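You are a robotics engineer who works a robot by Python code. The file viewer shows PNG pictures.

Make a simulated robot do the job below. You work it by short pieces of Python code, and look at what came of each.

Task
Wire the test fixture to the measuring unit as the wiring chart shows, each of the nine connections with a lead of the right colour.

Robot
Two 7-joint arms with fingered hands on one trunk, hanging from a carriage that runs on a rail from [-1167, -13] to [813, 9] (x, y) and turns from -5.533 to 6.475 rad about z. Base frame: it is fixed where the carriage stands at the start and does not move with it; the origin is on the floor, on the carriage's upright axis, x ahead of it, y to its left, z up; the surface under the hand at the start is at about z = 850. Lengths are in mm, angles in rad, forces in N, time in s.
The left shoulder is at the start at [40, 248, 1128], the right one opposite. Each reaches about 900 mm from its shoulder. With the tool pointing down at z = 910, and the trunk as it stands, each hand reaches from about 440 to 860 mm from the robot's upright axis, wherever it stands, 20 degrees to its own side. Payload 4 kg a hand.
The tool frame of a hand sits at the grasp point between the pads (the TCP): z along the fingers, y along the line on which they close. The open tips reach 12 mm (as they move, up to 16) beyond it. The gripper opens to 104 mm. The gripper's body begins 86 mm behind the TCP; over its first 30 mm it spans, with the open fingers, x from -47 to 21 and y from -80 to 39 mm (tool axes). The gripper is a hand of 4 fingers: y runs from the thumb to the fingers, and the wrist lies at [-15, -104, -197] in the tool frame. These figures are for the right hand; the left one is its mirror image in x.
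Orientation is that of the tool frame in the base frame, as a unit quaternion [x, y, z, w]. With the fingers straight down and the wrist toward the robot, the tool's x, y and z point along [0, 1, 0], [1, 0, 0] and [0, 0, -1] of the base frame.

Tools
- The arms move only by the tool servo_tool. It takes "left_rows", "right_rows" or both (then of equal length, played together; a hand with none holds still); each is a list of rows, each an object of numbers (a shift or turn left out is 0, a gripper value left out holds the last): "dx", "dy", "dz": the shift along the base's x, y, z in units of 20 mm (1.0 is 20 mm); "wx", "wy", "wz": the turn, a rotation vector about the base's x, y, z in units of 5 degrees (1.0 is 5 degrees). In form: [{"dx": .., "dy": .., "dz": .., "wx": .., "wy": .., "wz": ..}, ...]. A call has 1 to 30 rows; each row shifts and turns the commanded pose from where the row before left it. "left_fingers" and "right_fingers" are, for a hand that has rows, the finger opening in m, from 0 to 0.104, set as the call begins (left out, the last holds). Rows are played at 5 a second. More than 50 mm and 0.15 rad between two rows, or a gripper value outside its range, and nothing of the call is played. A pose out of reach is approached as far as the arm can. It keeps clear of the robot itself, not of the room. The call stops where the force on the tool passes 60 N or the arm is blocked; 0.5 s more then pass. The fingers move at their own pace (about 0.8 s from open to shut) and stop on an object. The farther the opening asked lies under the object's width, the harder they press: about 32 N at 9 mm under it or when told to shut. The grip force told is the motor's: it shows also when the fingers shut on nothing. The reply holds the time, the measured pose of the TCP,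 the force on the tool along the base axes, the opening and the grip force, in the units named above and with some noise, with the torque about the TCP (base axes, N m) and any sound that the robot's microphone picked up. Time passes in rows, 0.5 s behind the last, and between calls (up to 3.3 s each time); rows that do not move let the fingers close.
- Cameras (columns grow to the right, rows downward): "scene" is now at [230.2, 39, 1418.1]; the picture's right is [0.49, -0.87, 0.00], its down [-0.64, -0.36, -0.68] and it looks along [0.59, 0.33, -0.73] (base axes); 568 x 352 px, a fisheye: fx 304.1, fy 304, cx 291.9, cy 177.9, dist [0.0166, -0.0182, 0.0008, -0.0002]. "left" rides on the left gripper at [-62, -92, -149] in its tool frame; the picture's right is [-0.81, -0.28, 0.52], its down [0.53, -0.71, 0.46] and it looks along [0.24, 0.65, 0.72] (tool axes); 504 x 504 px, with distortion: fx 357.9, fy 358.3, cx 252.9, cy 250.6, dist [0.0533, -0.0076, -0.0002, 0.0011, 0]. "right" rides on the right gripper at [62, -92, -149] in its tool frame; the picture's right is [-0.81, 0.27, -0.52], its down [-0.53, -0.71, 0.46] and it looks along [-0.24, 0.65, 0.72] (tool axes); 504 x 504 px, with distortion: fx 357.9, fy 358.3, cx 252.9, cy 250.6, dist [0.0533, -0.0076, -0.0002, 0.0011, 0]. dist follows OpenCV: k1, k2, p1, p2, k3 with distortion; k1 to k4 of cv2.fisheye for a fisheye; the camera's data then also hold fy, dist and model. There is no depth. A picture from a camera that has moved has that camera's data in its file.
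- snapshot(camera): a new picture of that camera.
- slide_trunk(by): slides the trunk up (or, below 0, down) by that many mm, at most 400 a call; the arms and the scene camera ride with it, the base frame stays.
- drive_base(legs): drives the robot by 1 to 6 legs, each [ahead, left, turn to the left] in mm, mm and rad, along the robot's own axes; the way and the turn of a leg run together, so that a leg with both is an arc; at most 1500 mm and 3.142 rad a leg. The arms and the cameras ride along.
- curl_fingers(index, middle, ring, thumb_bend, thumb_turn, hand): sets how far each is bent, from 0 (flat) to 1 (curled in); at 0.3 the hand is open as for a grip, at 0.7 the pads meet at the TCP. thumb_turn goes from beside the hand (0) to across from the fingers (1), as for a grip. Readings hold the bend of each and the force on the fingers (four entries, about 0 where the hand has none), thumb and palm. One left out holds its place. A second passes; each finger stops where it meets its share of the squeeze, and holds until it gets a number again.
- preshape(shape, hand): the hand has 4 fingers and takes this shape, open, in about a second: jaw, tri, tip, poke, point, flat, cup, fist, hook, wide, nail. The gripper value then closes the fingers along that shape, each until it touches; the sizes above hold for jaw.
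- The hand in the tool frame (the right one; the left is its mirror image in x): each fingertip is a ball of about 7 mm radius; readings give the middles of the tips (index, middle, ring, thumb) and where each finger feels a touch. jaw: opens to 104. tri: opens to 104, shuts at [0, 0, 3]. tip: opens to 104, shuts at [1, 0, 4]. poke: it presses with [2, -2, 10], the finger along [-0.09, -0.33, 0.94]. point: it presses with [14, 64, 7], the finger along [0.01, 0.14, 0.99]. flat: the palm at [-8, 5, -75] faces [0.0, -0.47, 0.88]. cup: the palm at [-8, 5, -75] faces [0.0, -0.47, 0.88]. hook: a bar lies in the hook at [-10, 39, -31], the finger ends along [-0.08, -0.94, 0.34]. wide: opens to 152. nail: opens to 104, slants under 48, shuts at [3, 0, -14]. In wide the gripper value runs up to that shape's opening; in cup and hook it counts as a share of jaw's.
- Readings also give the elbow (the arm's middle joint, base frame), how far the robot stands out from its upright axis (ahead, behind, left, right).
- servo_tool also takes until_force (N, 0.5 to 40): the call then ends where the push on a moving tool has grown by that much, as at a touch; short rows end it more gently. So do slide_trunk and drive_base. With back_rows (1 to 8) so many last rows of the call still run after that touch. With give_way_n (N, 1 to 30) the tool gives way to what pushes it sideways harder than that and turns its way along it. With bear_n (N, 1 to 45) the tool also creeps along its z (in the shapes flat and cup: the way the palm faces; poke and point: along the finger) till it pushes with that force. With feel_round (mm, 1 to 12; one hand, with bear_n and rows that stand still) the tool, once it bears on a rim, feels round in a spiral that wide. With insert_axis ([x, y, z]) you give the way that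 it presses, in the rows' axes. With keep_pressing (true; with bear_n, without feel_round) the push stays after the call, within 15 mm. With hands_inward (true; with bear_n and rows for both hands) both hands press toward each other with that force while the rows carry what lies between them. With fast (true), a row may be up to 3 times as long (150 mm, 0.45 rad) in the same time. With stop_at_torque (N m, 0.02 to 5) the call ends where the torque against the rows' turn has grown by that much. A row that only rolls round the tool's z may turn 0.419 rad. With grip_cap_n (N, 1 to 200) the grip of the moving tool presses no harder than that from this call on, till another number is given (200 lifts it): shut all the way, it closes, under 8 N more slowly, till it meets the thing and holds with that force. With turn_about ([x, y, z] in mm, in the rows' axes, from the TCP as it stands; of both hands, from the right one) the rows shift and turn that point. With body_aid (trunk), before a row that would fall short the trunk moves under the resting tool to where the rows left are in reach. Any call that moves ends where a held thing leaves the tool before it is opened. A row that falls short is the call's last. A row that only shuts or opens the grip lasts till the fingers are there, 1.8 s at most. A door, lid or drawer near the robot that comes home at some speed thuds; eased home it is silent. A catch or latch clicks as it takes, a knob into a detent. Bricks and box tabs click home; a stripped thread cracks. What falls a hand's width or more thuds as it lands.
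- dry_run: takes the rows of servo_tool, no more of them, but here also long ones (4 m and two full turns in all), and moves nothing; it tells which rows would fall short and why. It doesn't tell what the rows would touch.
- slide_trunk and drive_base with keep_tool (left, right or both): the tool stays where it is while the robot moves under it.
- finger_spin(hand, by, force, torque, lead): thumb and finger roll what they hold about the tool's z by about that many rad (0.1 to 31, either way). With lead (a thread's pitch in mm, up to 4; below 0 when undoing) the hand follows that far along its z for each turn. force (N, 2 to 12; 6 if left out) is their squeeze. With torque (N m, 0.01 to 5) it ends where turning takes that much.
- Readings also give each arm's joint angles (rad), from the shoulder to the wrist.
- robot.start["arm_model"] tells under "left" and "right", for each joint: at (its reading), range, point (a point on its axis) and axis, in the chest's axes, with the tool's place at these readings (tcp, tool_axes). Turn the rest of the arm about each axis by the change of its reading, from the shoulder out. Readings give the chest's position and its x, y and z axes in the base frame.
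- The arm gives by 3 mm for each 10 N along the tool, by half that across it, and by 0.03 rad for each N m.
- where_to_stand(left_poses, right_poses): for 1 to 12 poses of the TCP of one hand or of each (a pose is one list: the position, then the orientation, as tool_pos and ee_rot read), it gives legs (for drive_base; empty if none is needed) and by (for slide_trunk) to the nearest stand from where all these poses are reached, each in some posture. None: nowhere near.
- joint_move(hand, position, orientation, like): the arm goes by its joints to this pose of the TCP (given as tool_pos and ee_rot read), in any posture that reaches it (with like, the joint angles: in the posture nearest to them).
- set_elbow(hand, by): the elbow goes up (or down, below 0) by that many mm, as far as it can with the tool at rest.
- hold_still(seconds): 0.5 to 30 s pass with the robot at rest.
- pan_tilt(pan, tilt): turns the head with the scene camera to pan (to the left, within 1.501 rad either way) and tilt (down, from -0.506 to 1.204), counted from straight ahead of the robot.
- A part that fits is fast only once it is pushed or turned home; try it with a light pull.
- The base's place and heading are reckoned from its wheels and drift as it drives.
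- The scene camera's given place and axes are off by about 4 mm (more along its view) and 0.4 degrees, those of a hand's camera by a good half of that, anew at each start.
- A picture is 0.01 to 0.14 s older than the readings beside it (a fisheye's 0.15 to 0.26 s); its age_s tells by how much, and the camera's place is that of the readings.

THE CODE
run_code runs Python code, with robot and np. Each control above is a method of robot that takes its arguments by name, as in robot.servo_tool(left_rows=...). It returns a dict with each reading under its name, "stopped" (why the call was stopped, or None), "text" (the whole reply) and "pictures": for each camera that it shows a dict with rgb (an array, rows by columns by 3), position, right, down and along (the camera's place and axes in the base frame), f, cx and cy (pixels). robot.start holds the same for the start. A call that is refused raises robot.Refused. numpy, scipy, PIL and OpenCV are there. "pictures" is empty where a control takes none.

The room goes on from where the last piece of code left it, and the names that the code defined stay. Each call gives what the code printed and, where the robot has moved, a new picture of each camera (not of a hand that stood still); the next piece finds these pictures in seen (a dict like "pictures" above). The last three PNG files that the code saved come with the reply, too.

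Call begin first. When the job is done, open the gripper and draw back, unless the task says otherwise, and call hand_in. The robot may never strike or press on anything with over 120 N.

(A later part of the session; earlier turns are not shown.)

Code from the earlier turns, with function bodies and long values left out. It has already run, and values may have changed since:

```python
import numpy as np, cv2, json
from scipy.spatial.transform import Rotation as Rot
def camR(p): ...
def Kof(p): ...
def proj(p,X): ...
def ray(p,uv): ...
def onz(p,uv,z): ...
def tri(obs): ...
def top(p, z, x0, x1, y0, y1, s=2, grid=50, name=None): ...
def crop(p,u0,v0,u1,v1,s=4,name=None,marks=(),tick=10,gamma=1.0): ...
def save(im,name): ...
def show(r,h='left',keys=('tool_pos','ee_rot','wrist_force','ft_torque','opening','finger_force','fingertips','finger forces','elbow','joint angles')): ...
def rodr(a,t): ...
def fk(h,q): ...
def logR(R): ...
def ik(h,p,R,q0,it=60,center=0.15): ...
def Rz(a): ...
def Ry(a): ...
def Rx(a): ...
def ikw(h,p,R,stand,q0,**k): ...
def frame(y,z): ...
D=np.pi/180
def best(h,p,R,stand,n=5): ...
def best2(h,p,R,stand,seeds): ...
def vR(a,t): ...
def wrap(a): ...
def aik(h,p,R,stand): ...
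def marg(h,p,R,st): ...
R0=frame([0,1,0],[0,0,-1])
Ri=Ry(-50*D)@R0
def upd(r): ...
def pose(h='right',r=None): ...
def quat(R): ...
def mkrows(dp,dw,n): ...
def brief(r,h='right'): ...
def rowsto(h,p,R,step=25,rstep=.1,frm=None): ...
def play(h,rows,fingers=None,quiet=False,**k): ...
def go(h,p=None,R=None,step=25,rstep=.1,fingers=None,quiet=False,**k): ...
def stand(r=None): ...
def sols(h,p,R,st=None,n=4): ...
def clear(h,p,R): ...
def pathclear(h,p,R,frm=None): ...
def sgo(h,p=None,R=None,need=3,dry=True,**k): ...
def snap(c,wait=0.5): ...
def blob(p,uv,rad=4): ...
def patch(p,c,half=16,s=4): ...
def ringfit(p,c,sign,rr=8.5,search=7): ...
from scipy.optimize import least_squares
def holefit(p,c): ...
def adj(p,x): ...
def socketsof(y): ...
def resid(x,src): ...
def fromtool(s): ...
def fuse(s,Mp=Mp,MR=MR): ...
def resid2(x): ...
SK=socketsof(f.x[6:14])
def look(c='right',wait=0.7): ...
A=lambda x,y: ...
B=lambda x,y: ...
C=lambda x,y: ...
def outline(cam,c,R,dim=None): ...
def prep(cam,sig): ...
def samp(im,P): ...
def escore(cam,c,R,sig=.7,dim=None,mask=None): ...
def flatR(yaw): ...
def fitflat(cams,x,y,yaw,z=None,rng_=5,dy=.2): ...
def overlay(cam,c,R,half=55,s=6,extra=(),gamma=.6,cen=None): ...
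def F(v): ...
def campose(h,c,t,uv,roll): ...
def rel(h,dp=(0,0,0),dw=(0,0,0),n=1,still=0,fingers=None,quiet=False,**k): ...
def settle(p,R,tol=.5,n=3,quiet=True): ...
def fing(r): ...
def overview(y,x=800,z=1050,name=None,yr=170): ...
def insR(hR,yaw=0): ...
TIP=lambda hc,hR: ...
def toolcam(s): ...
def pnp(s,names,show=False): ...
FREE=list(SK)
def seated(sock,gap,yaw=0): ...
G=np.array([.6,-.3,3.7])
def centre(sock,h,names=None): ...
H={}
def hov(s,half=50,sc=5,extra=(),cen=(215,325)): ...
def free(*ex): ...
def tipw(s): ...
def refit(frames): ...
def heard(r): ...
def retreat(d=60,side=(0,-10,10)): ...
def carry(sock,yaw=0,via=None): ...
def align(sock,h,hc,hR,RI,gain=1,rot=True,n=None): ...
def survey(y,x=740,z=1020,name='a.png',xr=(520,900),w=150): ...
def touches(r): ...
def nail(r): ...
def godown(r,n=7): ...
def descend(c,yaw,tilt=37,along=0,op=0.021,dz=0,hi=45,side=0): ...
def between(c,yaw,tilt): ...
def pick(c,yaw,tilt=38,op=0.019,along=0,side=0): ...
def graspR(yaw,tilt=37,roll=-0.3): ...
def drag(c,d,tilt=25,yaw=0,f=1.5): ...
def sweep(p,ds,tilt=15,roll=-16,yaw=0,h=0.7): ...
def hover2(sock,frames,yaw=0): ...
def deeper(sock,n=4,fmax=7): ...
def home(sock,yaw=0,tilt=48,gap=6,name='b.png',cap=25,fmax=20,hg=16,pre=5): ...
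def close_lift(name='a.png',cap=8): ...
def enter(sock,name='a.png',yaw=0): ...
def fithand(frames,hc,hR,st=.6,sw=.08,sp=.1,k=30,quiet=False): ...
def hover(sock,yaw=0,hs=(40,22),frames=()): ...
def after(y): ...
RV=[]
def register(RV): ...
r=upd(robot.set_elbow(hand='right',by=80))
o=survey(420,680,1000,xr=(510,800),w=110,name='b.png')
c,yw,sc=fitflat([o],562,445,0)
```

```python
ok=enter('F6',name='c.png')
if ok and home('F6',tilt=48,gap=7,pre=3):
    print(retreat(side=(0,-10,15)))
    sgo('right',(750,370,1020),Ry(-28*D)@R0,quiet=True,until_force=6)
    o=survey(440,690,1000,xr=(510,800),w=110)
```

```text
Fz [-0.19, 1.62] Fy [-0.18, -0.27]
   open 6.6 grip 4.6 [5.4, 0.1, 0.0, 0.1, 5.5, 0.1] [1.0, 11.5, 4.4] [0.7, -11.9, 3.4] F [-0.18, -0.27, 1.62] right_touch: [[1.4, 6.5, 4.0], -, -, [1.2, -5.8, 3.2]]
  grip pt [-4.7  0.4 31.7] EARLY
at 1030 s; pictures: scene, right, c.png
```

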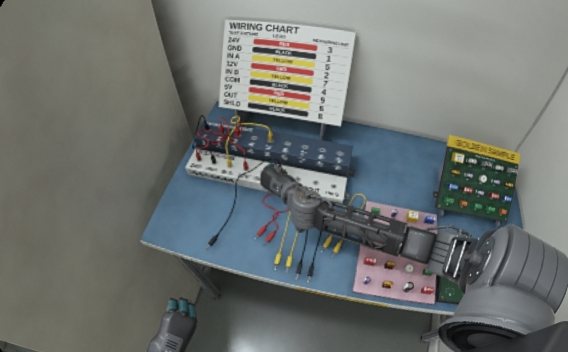

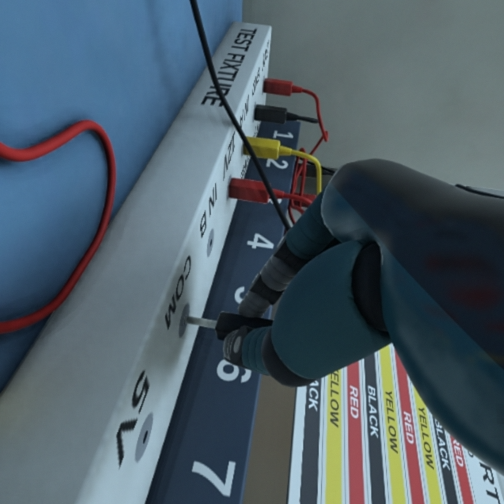

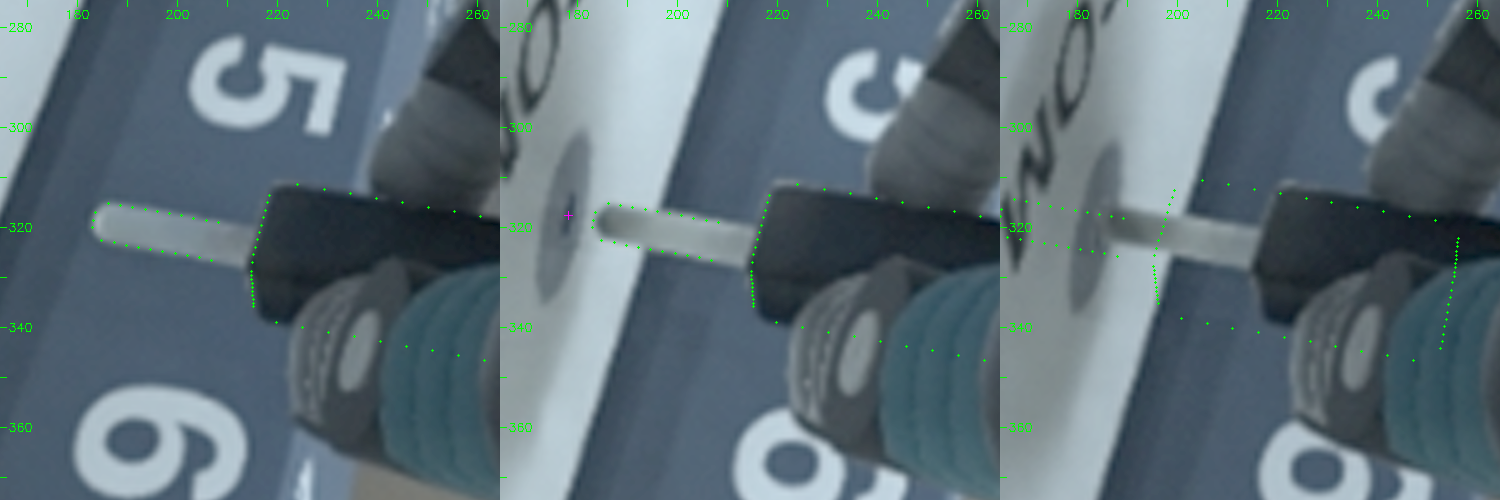

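```python
sT,used=pnp(look(),free('F6')); print(used,np.round(tipw(sT)-SK['F6'],1))
th=np.linspace(0,2*np.pi,16,endpoint=False)
ring=[proj(sT,SK['F6']+[9*np.cos(t),9*np.sin(t),0]) for t in th]
save(np.hstack([crop(sT,170,298,210,342,14,gamma=.9),crop(sT,170,298,210,342,14,gamma=.9,marks=ring+[proj(sT,SK['F6'])])]),'a.png')
```

```text
[] [-1.3  0.8 -0.7]
at 1031 s; pictures: scene, a.png
```

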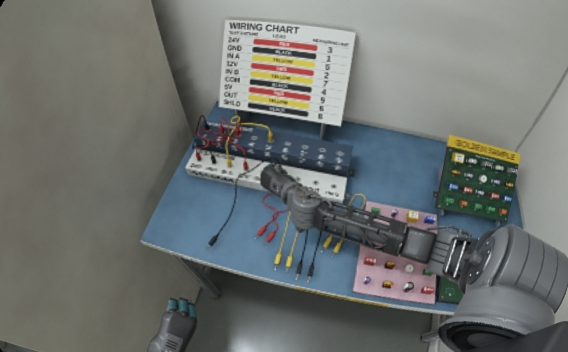

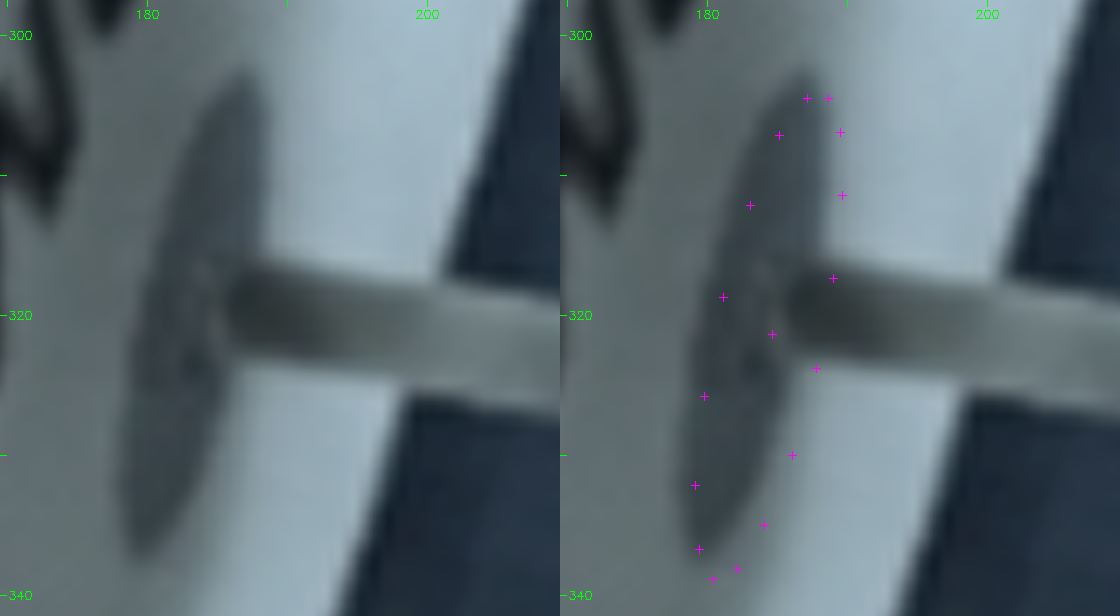

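```python
def seek(offs,up=2.5,yaw=0):
    v=Rz(yaw)@np.array([.86,.5,0]); u=Rz(yaw)@np.array([-.5,.86,0]); cur=np.zeros(3)
    for a_,b_ in offs:
        t=a_*v+b_*u
        rel('right',(0,0,up),quiet=True); rel('right',t-cur,quiet=True); cur=t
        r=rel('right',(0,0,-up),n=2,still=4,quiet=True); F=r['right_mean force']; print('  try',a_,b_,F)
        if F[2]<.7:
            r=rel('right',(0,0,-1.2),still=4,quiet=True); F=r['right_mean force']; print('     deeper',F)
            if F[2]<1.1: return True
            rel('right',(0,0,1.2),quiet=True)
    return False
def finish_enter(sock,n=6,yaw=0,name='c.png'):
    L=[]; tot=0; F=[0,0,0]
    for i in range(n):
        w=1.2*D if (F[2]>2 and tot<4*D and F[1]>-.3) else 0; tot+=w
        r=rel('right',(0,0,-1.5),Rz(yaw)[:,0]*w,still=3,quiet=True,turn_about=(pose()[1]@G).tolist())
        F=r['right_mean force']; L.append(F)
        if F[2]>5.5 or np.hypot(F[0],F[1])>3: break
    print('  Fz',[f[2] for f in L],'Fy',[f[1] for f in L]); fing(r)
    s,_=pnp(look(),free(sock)); t=np.array(s['tips']); print('  grip pt',np.round(s['tp']+s['tR']@((t[0]+t[3])/2)-SK[sock],1))
    save(overlay(s,*seated(sock,7,yaw),half=50,s=5,cen=(215,325)),name)
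if seek([(-1.3,-.4),(1.3,-.4),(-2.6,-.4),(2.6,-.4)]): finish_enter('F6')
```

```text
try -1.3 -0.4 [-0.02, -0.36, 0.77]
  try 1.3 -0.4 [-0.24, 0.05, 1.91]
  try -2.6 -0.4 [-0.05, 0.19, 0.18]
     deeper [-0.14, 0.05, 0.28]
  Fz [-0.31, 0.32, 2.46, 5.06, 6.47] Fy [0.19, 0.17, -0.18, -0.15, -0.47]
   open 4.2 grip 11.1 [11.2, 0.1, 0.1, 0.0, 11.3, 0.0] [1.7, 9.6, 4.0] [0.1, -11.1, 2.9] F [-0.72, -0.47, 6.47] right_touch: [[0.6, 6.1, 4.3], -, -, [-0.4, -7.1, 4.1]]
  grip pt [-6.5 -2.2 25.7]
at 1046 s; pictures: scene, right, c.png
```

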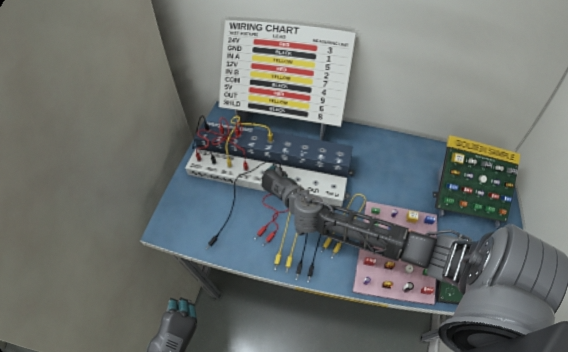

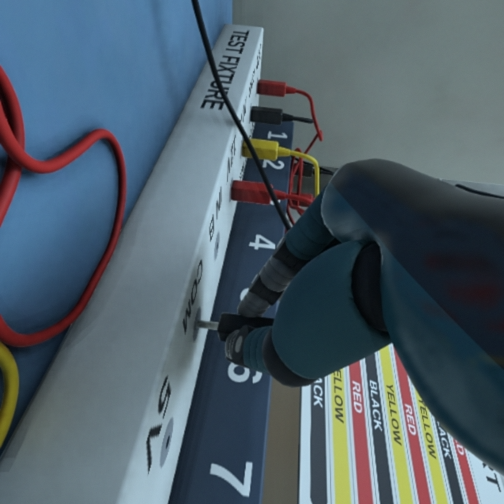

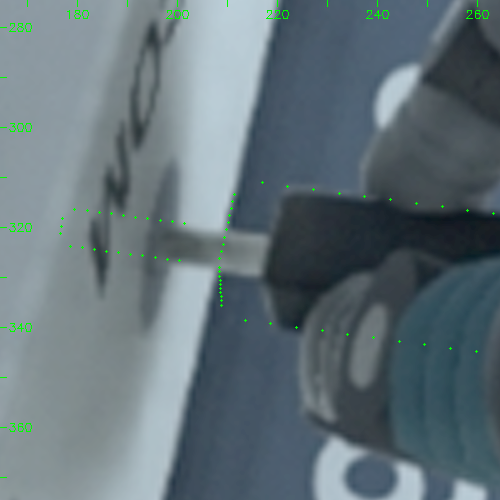

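```python
def upright(sock,yaw=0,off=-3):
    rel('right',(0,0,2.5),n=1,still=1,quiet=True)
    s,_=pnp(look(),free(sock)); t=np.array(s['tips']); e=s['tp']+s['tR']@((t[0]+t[3])/2)-SK[sock]; print('grip pt',np.round(e,1))
    d=Rz(yaw)[:,0]*off-e; d[2]=0
    r=rel('right',d,n=3,still=3,quiet=True); fing(r)
upright('F6'); finish_enter('F6',n=5)
```

```text
grip pt [-6.2 -2.3 25.3]
   open 5.2 grip 11.4 [10.8, 0.0, 0.1, 0.0, 12.9, 0.0] [1.7, 9.6, 4.0] [0.7, -12.0, 3.3] F [-1.01, -1.9, 4.06] right_touch: [[0.8, 6.3, 3.4], -, -, [2.5, -6.3, 4.5]]
  Fz [2.58, 2.63, 3.47, 4.46, 4.87] Fy [-1.97, -2.49, -2.45, -2.31, -2.5]
   open 5.2 grip 11.1 [10.8, 0.1, 0.0, 0.1, 13.4, 0.0] [1.7, 9.6, 4.0] [0.7, -12.0, 3.3] F [-0.83, -2.5, 4.87] right_touch: [[1.2, 4.7, 4.2], -, -, [0.7, -6.6, 3.9]]
  grip pt [-4.6  0.4 19.8]
at 1054 s; pictures: scene, right, c.png
```

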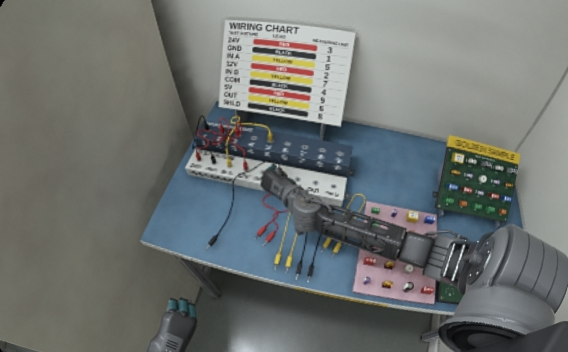

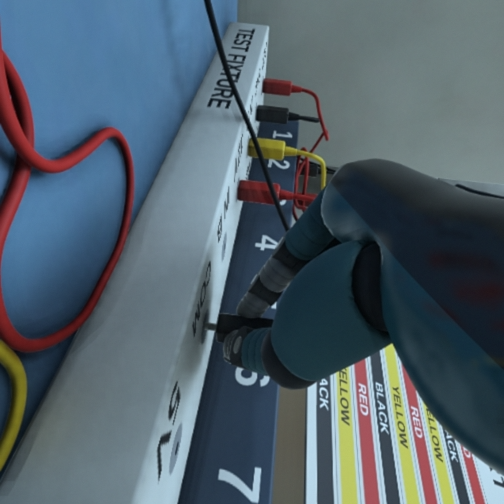

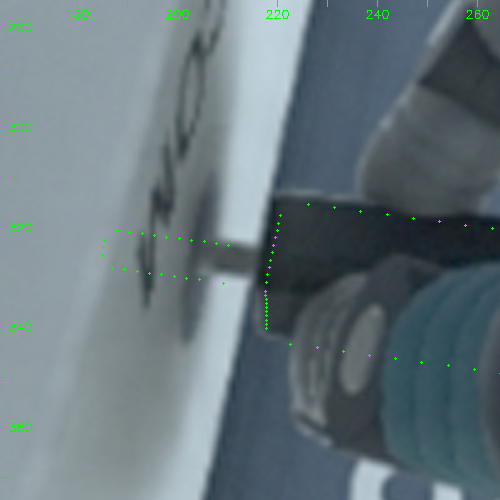

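```python
if home('F6',tilt=48,gap=7,pre=3):
    print(retreat(side=(0,-10,15)))
    sgo('right',(750,370,1020),Ry(-28*D)@R0,quiet=True,until_force=6)
    o=survey(440,690,1000,xr=(510,800),w=110)
```

```text
centre by [ 4.1 -0.9  2.4] [-6.1 18.5  1.5]
  grip point [ 0.2  0.7 21.4] ['F5', 'F7']
   open 4.9 grip 25.5 [24.9, 0.0, 0.0, 0.0, 24.4, 0.1] [0.8, 8.1, 3.8] [-1.6, -10.4, 3.1] F [0.31, 0.37, 0.31] right_touch: [[1.5, 6.3, 3.8], -, -, [-0.8, -6.4, 2.6]]
    2.5 [-1.01 -0.4   2.69] dh 1.1 [0.8, 8.1, 3.8] [-1.6, -10.4, 3.1] 
    5.0 [-0.8   0.11  5.31] dh 1.1 [0.8, 8.1, 3.8] [-1.9, -11.3, 3.0] 
    6.5 [-1.44  0.24  6.32] dh 1.2 [0.8, 8.1, 3.8] [-2.7, -10.7, 1.7] 
    8.0 [-1.66 -0.07  7.55] dh 2.2 [0.8, 8.1, 3.8] [-4.0, -10.5, 1.9] 
    9.5 [-1.62 -1.47  9.55] dh 2.2 [0.8, 8.1, 3.8] [-4.7, -9.2, 1.7] 
    11.0 [-1.25 -0.56 10.07] dh 2.4 [0.8, 8.1, 3.8] [-4.7, -9.2, 1.7] 
    12.5 [-1.51  0.7   9.66] dh 1.7 [0.8, 8.1, 3.8] [-6.0, -10.1, 2.7] heard: snap
    14.0 [-0.61  1.78  7.43] dh 1.0 [0.8, 8.1, 3.8] [-6.0, -10.1, 2.7] 
    15.5 [-0.85  0.2   9.22] dh 1.0 [0.8, 8.1, 3.8] [-6.0, -10.1, 2.7] 
    17.0 [-0.75  0.61 10.58] dh 0.9 [0.8, 8.1, 3.8] [-6.0, -10.1, 2.7] 
    18.5 [-0.52 -1.32 12.13] dh 1.0 [0.8, 8.1, 3.8] [-7.1, -9.0, 2.6] 
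    20.0 [-0.98 -0.64 12.66] dh 2.1 [0.8, 8.1, 3.8] [-7.8, -8.9, 0.7] 
SNAP
True
at 1086 s; pictures: scene, right, b.png, a.png
```

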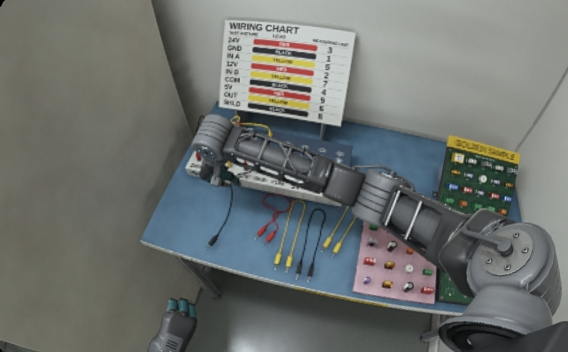

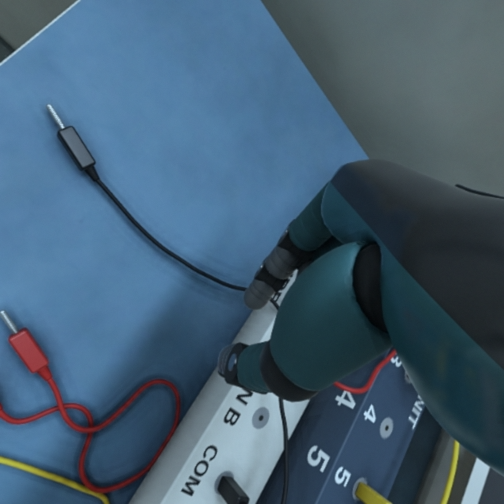

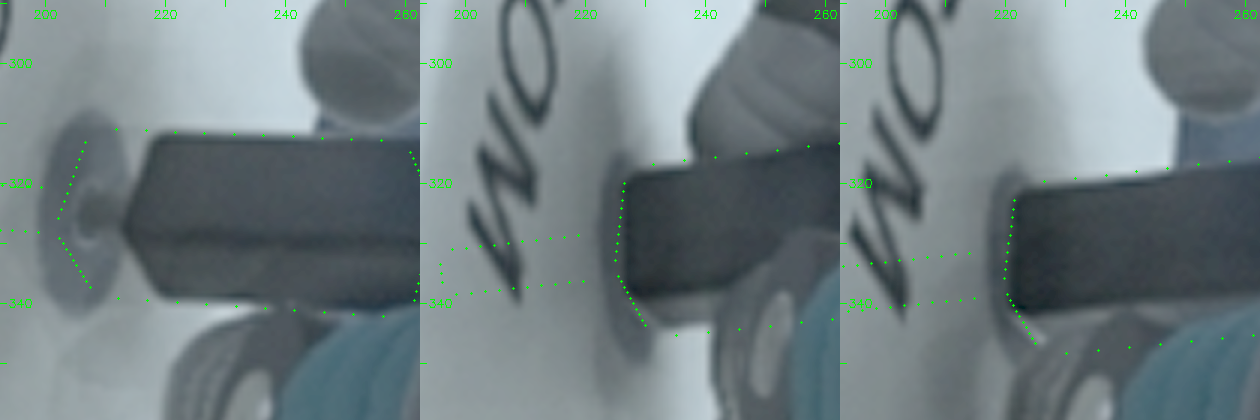

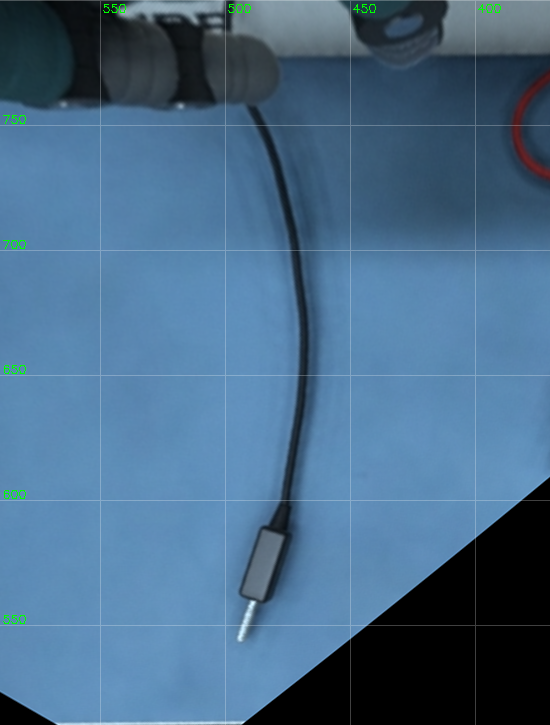

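```python
c,yw,sc=fitflat([o],575,484,-.33); print(c,yw,sc)
sgo('right',(625,470,950),Rz(-15*D)@Ry(20*D)@R0,quiet=True)
pick(c,yw,37); close_lift()
```

```text
[574.03678649 482.7165304  856.5       ] -0.3568279031575908 6.560716414950178
target [576.2 481.9 861.8] at [578.2, 482.0, 861.5]
   open 17.3 grip 0.1 [0.0, 0.0, 0.1, 0.0, 2.6, 0.0] [1.1, 17.0, 4.1] [0.7, -16.9, 2.9] F [0.29, -0.29, 1.74] right_touch: [-, -, -, [-5.4, -18.8, 12.3]]
   open 18.4 grip 0.0 [0.1, 0.0, 0.0, 0.0, 1.2, 0.0] [1.1, 17.0, 4.1] [1.0, -17.8, 3.8] F [-0.19, 0.23, 0.44] right_touch: [-, -, -, [-6.1, -20.1, 11.9]]
  refit [ 0.3 -0.9  0. ] 0.041
  hc [-1.3  0.2  6.7]
   open 6.7 grip 7.9 [7.2, 0.0, 0.0, 0.0, 7.2, 0.1] [0.8, 10.1, 3.9] [1.0, -13.2, 3.0] F [0.24, -0.18, 0.13] right_touch: [[0.8, 5.6, 3.9], -, -, [1.2, -7.3, 2.3]]
   open 6.7 grip 7.9 [7.1, 0.1, 0.0, 0.0, 7.2, 0.1] [0.8, 10.1, 3.9] [1.0, -13.2, 3.0] F [0.41, -0.44, -0.27] right_touch: [[1.0, 4.6, 4.6], -, -, [1.6, -7.2, 3.3]]
  inhand shift [ 0.31  0.36 -0.46] turn deg (roll,pitch,yaw) [1.9 0.3 2.1] tip [25.06 -3.89 25.97] was [24.9  -2.92 26.39] score 7.2
  grip point in plug frame [-0.1  0.3  3.3]
at 1106 s; pictures: scene, right, a.png
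```

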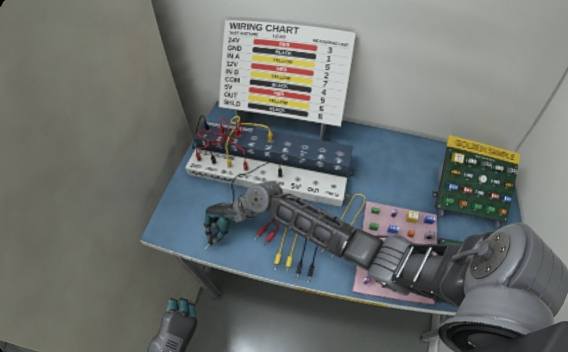

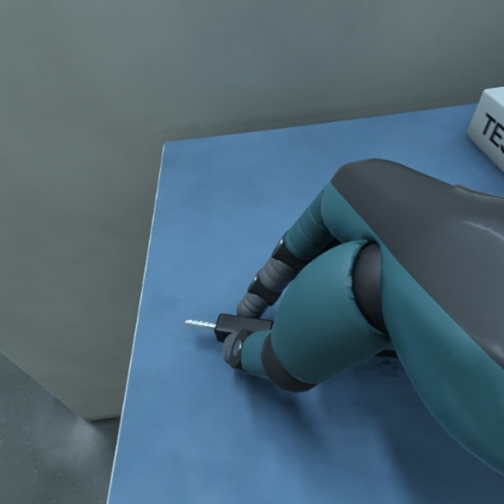

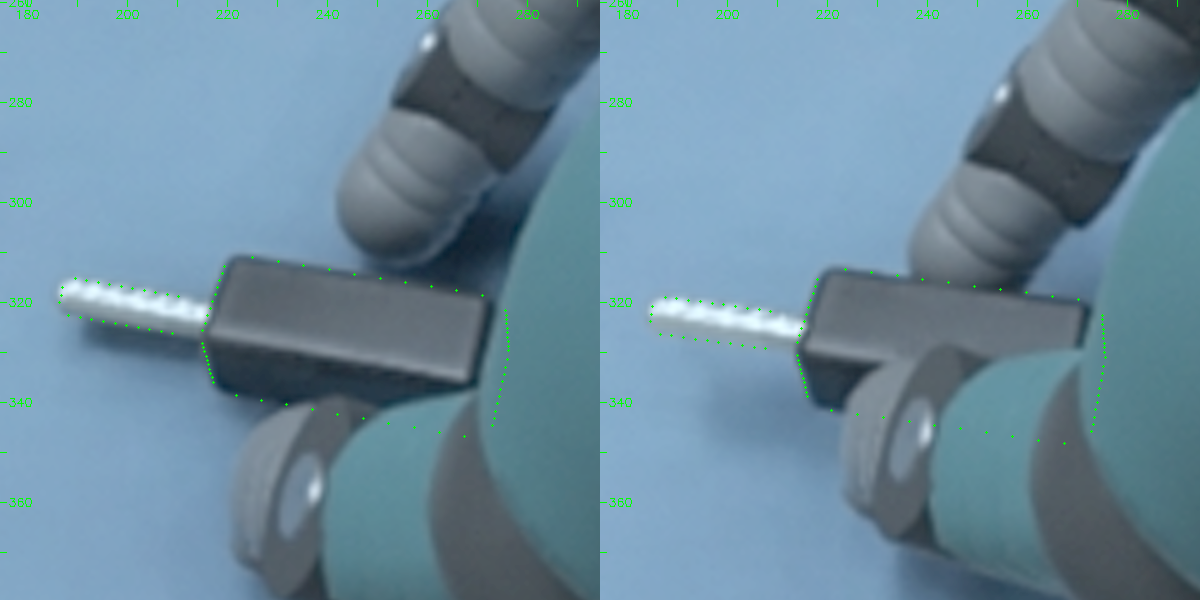

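```python
def refit(frames):
    t=frames[-1]['tips']; H['hc0'][1]=(t[0][1]+t[3][1])/2
    c,R=fithand(frames,H['hc0'],H['hR0'],quiet=True)
    pitch=(H['hR0'].T@Rot.from_matrix(R@H['hR0'].T).as_rotvec())[1]/D
    print('  wide pitch %.1f'%pitch,end='')
    H['hc'],H['hR']=fithand(frames,H['hc0'],H['hR0'],sp=.03 if abs(pitch)<8.5 else .1)
sgo('right',(670,480,965),Ry(10*D)@R0,step=12,rstep=.07,quiet=True)
RI=insR(H['hR'])
sgo('right',(770,480,1040),RI,step=12,rstep=.07,quiet=True)
sgo('right',(835,475,1030),RI,step=12,rstep=.07,quiet=True); a1=look()
sgo('right',(868,465,1000),RI,step=10,rstep=.07); a2=look(); refit([a1,a2])
hover('U4',hs=(24,14))
```

```text
right stop: None pos [868.9, 465.8, 1000.9] F [-0.1, -0.4, -0.3] open 7.7 grip 7.8 q [0.44, 0.66, -0.45, 1.36, -0.13, -0.74, -0.06] elb [642.0, 7.0, 1148.0] cz 1375.2
  wide pitch -6.4  inhand shift [ 0.21 -0.68 -0.33] turn deg (roll,pitch,yaw) [ 0.3 -5.   1.5] tip [26.97 -3.87 23.85] was [24.9  -2.27 26.39] score 7.4
   open 7.7 grip 8.1 [7.1, 0.1, 0.0, 0.0, 7.1, 0.1] [0.8, 10.1, 3.9] [0.7, -11.9, 2.9] F [-0.2, 0.12, -0.52] right_touch: [[0.5, 5.7, 3.9], -, -, [1.9, -6.2, 3.4]]
  wide pitch -8.5  inhand shift [-0.01 -0.72  0.03] turn deg (roll,pitch,yaw) [ 0.2 -8.5  1.2] tip [28.   -3.73 22.56] was [24.9  -2.27 26.39] score 6.2
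  tip-socket [ 0.36 -2.19 14.82] turn [-0.4 -3.5  0.2] ['U4']
  tip-socket [-1.95  2.46  7.75] turn [0. 0. 0.] []
  at [-0.05 -1.27  2.38] []
at 1140 s; pictures: scene, right, a.png
```

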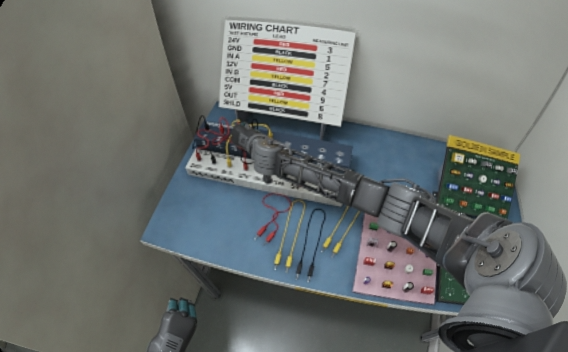

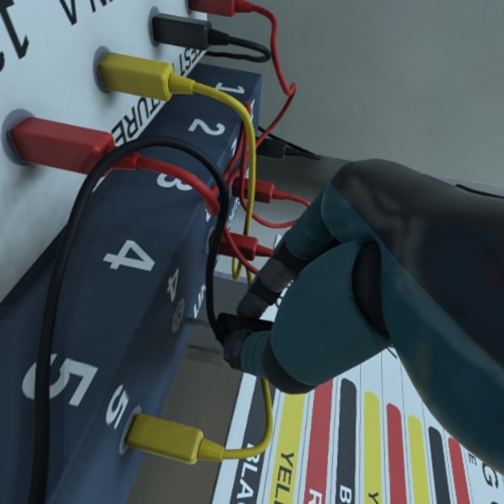

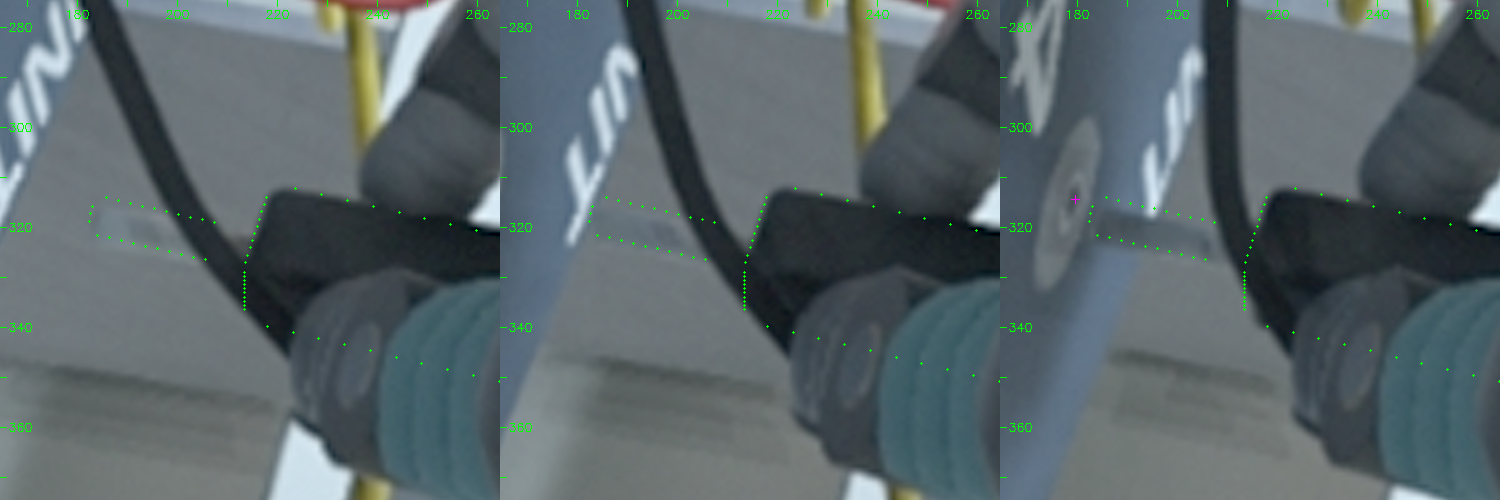

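```python
H['hc'],H['hR']=fithand([a1,a2,H['fr'][-1]],H['hc0'],H['hR0'],sp=.02)
RI=insR(H['hR']); align('U4',6,H['hc'],H['hR'],RI); f2=look(wait=1)
align('U4',3,H['hc'],H['hR'],RI,rot=False,gain=.8)
s,used=pnp(look(wait=1),FREE,True); H['e']=tipw(s)-SK['U4']; print(np.round(H['e'],1),used)
H['ims']=[hov(f,30,8,cen=(205,322),extra=[proj(f,SK['U4'])]) for f in (a1,f2,s)]; save(np.hstack(H['ims']),'a.png'); H['ims']=[hov(f) for f in (a1,f2,s)]
```

```text
inhand shift [ 0.39 -0.66 -0.06] turn deg (roll,pitch,yaw) [ 0.6 -3.1  0.5] tip [26.48 -3.25 25.  ] was [24.9  -2.27 26.39] score 6.9
  tip-socket [ 2.86 -0.77  2.64] turn [-0.5  5.5  0. ] []
  tip-socket [-0.52  0.45  6.08] turn [0. 0. 0.] []
  pnp ['U4'] [-0.51  0.77 -0.32] [-0.01 -0.05]
[-0.2  1.9  4.1] ['U4']
at 1147 s; pictures: scene, right, a.png
```

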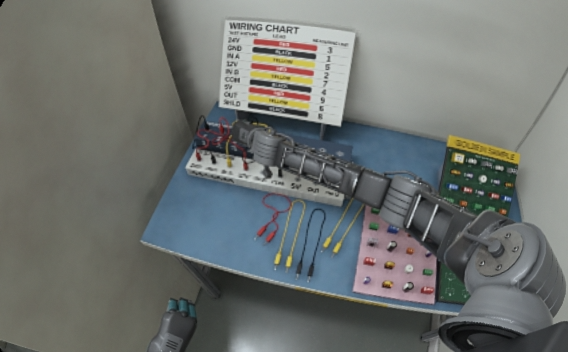

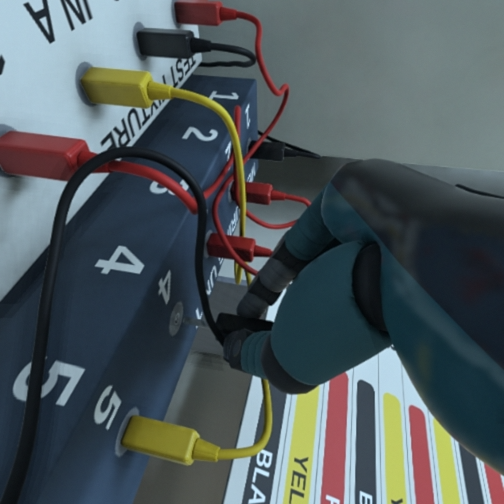

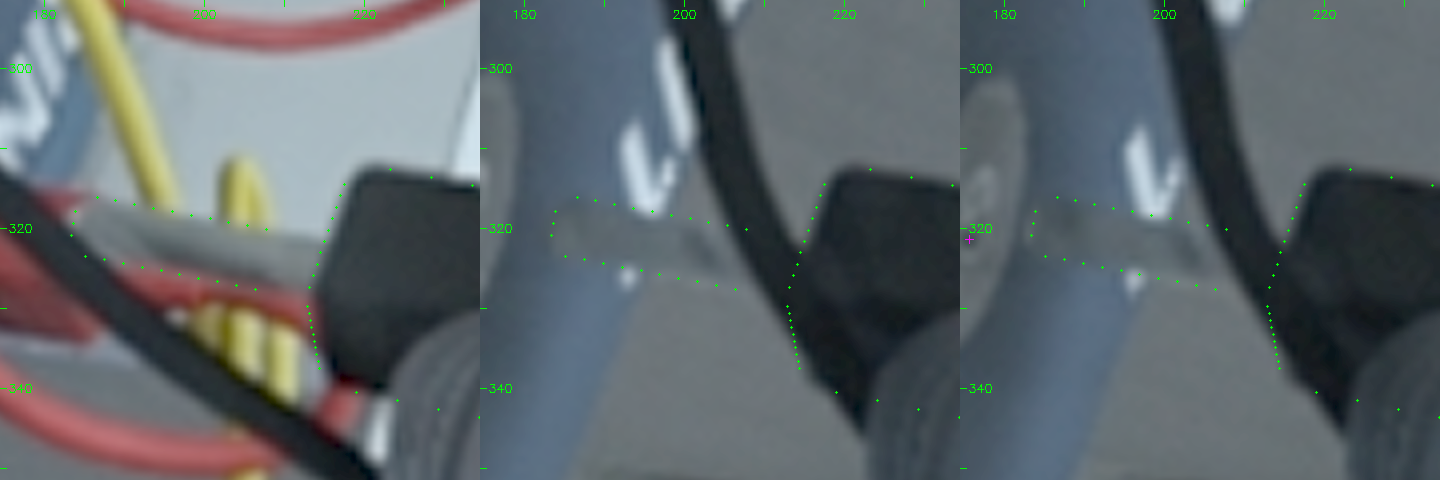

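```python
import inspect
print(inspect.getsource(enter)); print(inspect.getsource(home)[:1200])
s,used=pnp(look(),free('U4')); print(used, np.round(tipw(s)-SK['U4'],2), FREE)
s0=look(); print(np.round(tipw(s0)-SK['U4'],2))
a=hov(s,extra=[proj(s,SK['U4'])]); b=crop(s,150,290,220,360,s=7,gamma=.6)
save(np.hstack([a,cv2.resize(b,(500,500))]),'a.png'); save(s['rgb'],'b.png')
```

```text
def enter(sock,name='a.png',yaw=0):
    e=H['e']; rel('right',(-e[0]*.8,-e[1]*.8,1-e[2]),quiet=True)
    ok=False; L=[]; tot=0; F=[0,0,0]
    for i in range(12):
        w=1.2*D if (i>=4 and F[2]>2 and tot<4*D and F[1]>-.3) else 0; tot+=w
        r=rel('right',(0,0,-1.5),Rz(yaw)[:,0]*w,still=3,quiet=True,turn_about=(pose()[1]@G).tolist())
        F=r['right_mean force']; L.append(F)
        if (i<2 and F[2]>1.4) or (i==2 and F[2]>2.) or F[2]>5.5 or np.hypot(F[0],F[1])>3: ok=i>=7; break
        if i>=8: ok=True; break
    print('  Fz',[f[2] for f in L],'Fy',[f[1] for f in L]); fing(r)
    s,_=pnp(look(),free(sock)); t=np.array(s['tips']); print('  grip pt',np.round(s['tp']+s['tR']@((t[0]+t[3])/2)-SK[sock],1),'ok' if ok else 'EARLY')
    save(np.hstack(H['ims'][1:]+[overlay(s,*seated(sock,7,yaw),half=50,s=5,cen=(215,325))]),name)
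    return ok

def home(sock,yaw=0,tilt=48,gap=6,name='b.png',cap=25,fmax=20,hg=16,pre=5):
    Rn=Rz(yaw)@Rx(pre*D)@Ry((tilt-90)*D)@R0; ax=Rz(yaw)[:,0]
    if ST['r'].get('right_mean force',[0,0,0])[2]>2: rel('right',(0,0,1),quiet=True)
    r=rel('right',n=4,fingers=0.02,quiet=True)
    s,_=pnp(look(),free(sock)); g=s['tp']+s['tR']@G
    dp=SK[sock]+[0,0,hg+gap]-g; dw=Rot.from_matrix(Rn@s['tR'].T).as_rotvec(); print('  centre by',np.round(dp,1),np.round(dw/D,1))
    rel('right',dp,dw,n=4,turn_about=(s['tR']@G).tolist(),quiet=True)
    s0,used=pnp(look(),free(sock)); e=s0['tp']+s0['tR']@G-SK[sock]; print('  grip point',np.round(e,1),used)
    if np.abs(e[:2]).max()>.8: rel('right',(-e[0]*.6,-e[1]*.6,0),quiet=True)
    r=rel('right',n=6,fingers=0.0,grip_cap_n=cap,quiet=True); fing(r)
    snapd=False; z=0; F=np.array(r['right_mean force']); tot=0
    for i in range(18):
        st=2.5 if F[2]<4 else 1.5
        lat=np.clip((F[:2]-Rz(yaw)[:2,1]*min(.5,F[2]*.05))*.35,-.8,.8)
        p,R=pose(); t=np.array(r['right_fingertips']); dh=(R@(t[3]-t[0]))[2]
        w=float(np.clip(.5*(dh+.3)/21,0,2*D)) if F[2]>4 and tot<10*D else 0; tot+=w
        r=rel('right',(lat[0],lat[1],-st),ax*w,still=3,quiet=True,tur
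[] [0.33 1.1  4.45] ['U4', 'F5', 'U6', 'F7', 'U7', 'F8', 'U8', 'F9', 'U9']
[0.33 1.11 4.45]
at 1149 s; pictures: scene, a.png, b.png
```

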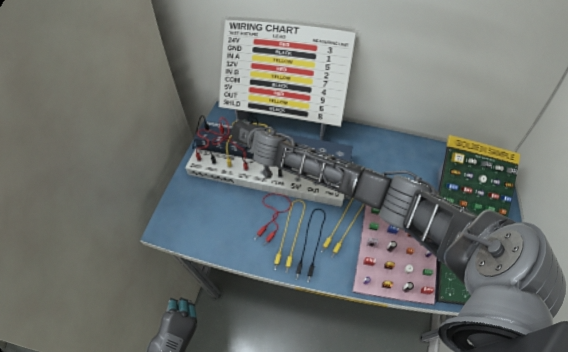

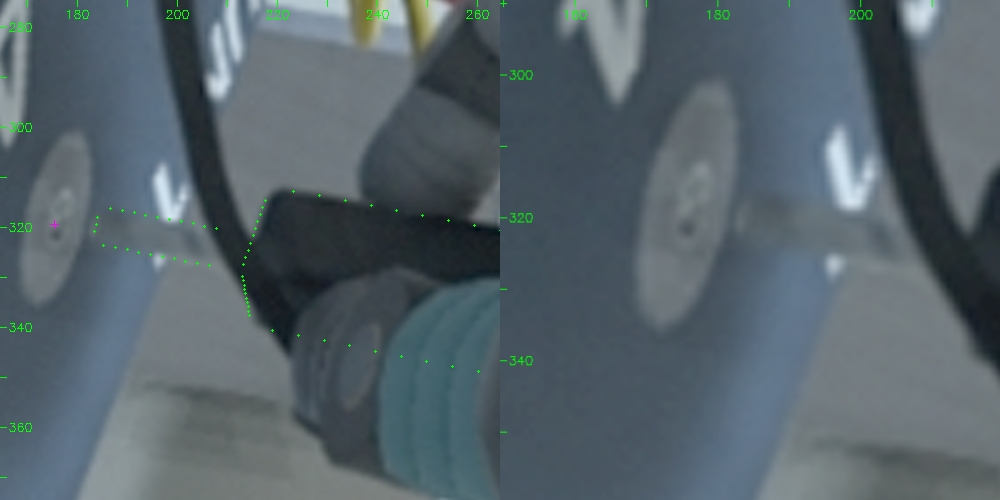

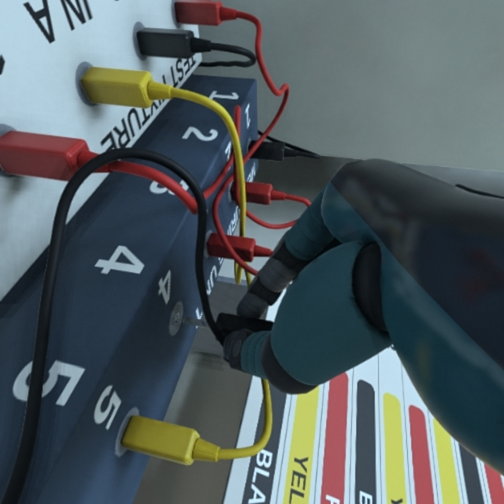

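```python
H['e']=np.array([0.45,0.55,4.2]); ok=enter('U4'); print(ok)
```

```text
Fz [-0.27, 0.1, 0.45, 0.97, 2.23, 3.27, 2.64, 2.61, 3.1] Fy [0.17, 0.48, 0.03, 0.62, 0.45, 0.66, 0.67, -0.2, 0.14]
   open 7.5 grip 7.8 [7.4, 0.0, 0.0, 0.0, 7.4, 0.0] [0.8, 10.1, 3.9] [-0.7, -12.1, 1.7] F [-0.68, 0.14, 3.1] right_touch: [[1.8, 5.1, 3.9], -, -, [-0.1, -7.7, 2.6]]
  grip pt [-4.2 -0.4 22.2] ok
True
at 1158 s; pictures: scene, right, a.png
```

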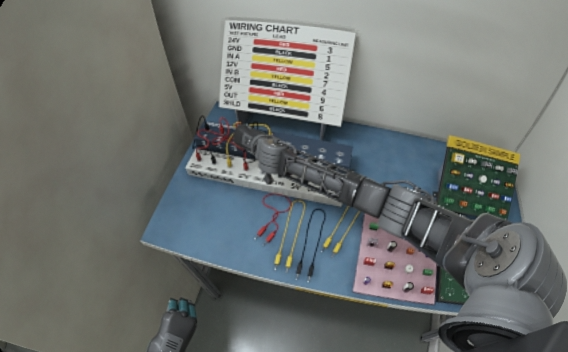

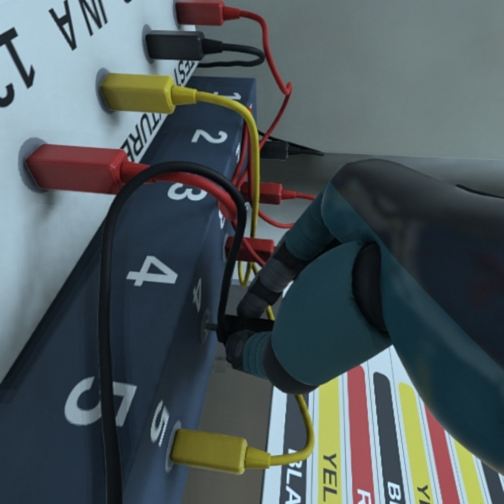

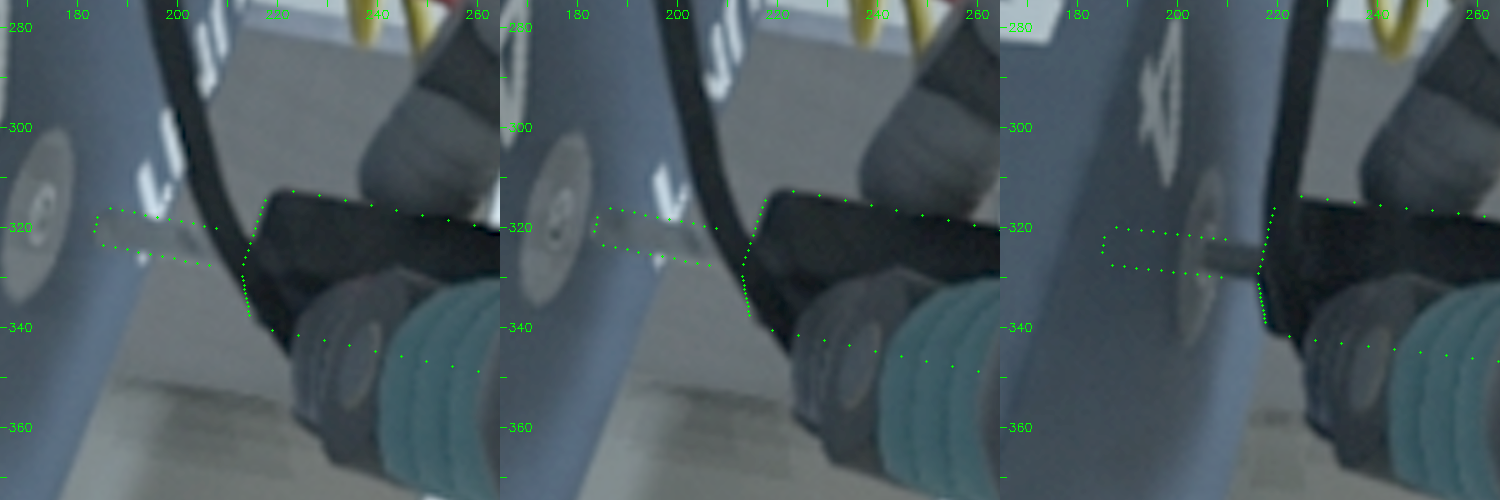

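```python
ok=home('U4',tilt=48,gap=7,pre=3); print(ok)
```

```text
centre by [ 3.8 -0.4  1.6] [-4.7 14.   1.1]
  grip point [ 0.3 -0.5 23.3] []
   open 3.7 grip 25.0 [24.4, 0.0, 0.0, 0.0, 23.9, 0.0] [1.8, 10.4, 3.8] [-0.9, -9.2, 2.7] F [0.02, 0.17, 0.16] right_touch: [[1.3, 6.8, 4.8], -, -, [0.1, -4.9, 3.3]]
    2.5 [-0.72 -0.28  3.68] dh 1.6 [1.8, 10.4, 3.8] [-1.7, -9.6, 3.3] 
    5.0 [-0.6  -0.62  6.71] dh 1.5 [1.8, 10.4, 3.8] [-2.7, -10.0, 3.2] 
    6.5 [-1.44 -0.48  8.64] dh 2.2 [1.8, 10.4, 3.8] [-3.3, -10.1, 3.2] 
    8.0 [-1.36 -0.33  8.33] dh 1.9 [1.8, 10.4, 3.8] [-3.5, -9.1, 2.8] 
    9.5 [-1.53 -0.42  9.24] dh 1.7 [1.8, 10.4, 3.8] [-3.6, -9.0, 2.2] 
    11.0 [-1.04 -0.29  9.28] dh 1.5 [1.8, 10.4, 3.8] [-5.9, -9.6, 1.2] 
    12.5 [-1.45  0.3   9.85] dh 3.0 [1.8, 10.4, 3.8] [-5.9, -9.6, 1.2] 
    14.0 [-1.21 -0.73 10.45] dh 2.2 [1.8, 10.4, 3.8] [-6.0, -8.5, 2.4] 
    15.5 [-1.15  0.21 11.39] dh 1.6 [1.8, 10.4, 3.8] [-6.3, -8.3, 2.9] 
no snap
False
at 1176 s; pictures: scene, right, b.png
```

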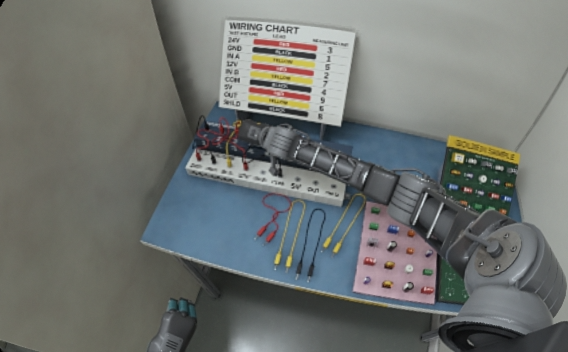

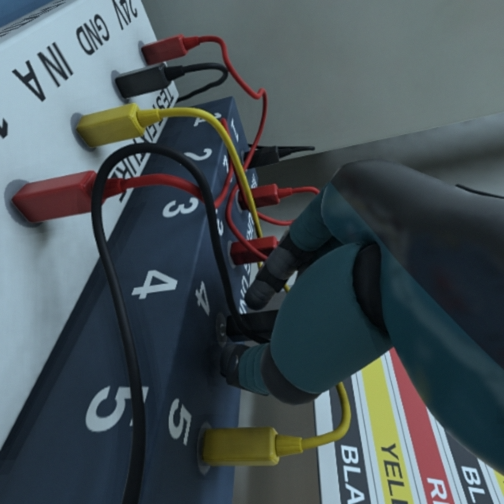

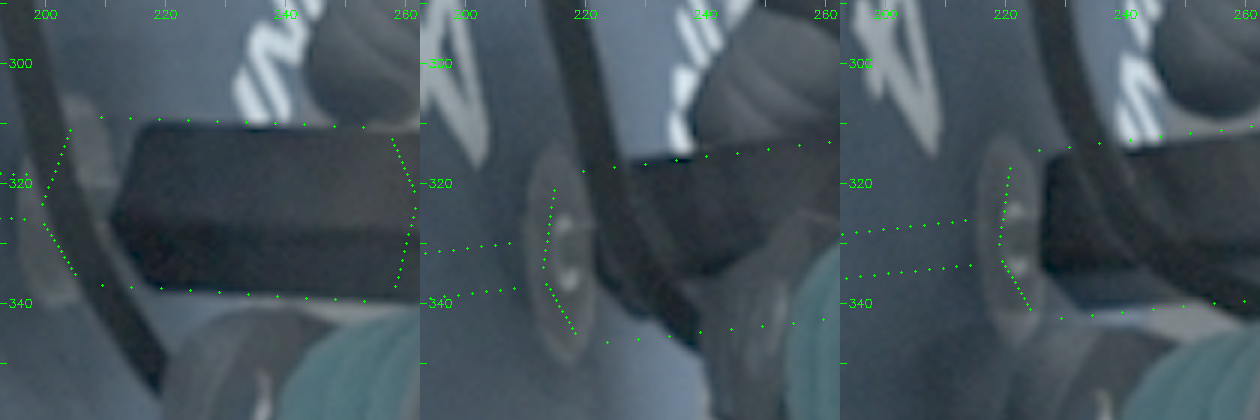

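```python
r=rel('right',(0,0,5),n=2,quiet=True)
s=look(); a=crop(s,180,270,300,390,s=5,gamma=.5)
p,R=pose()
r=rel('right',-R[:,2]*25,n=4,until_force=4,quiet=True); fing(r)
s=look(); b=crop(s,180,230,300,350,s=5,gamma=.5)
save(np.hstack([a,b]),'a.png')
```

```text
open 22.8 grip 0.0 [0.0, 0.0, 0.0, 0.1, 0.0, 0.1] [0.2, 19.0, 3.6] [-0.4, -18.6, 3.0] F None
at 1180 s; pictures: scene, right, a.png
```

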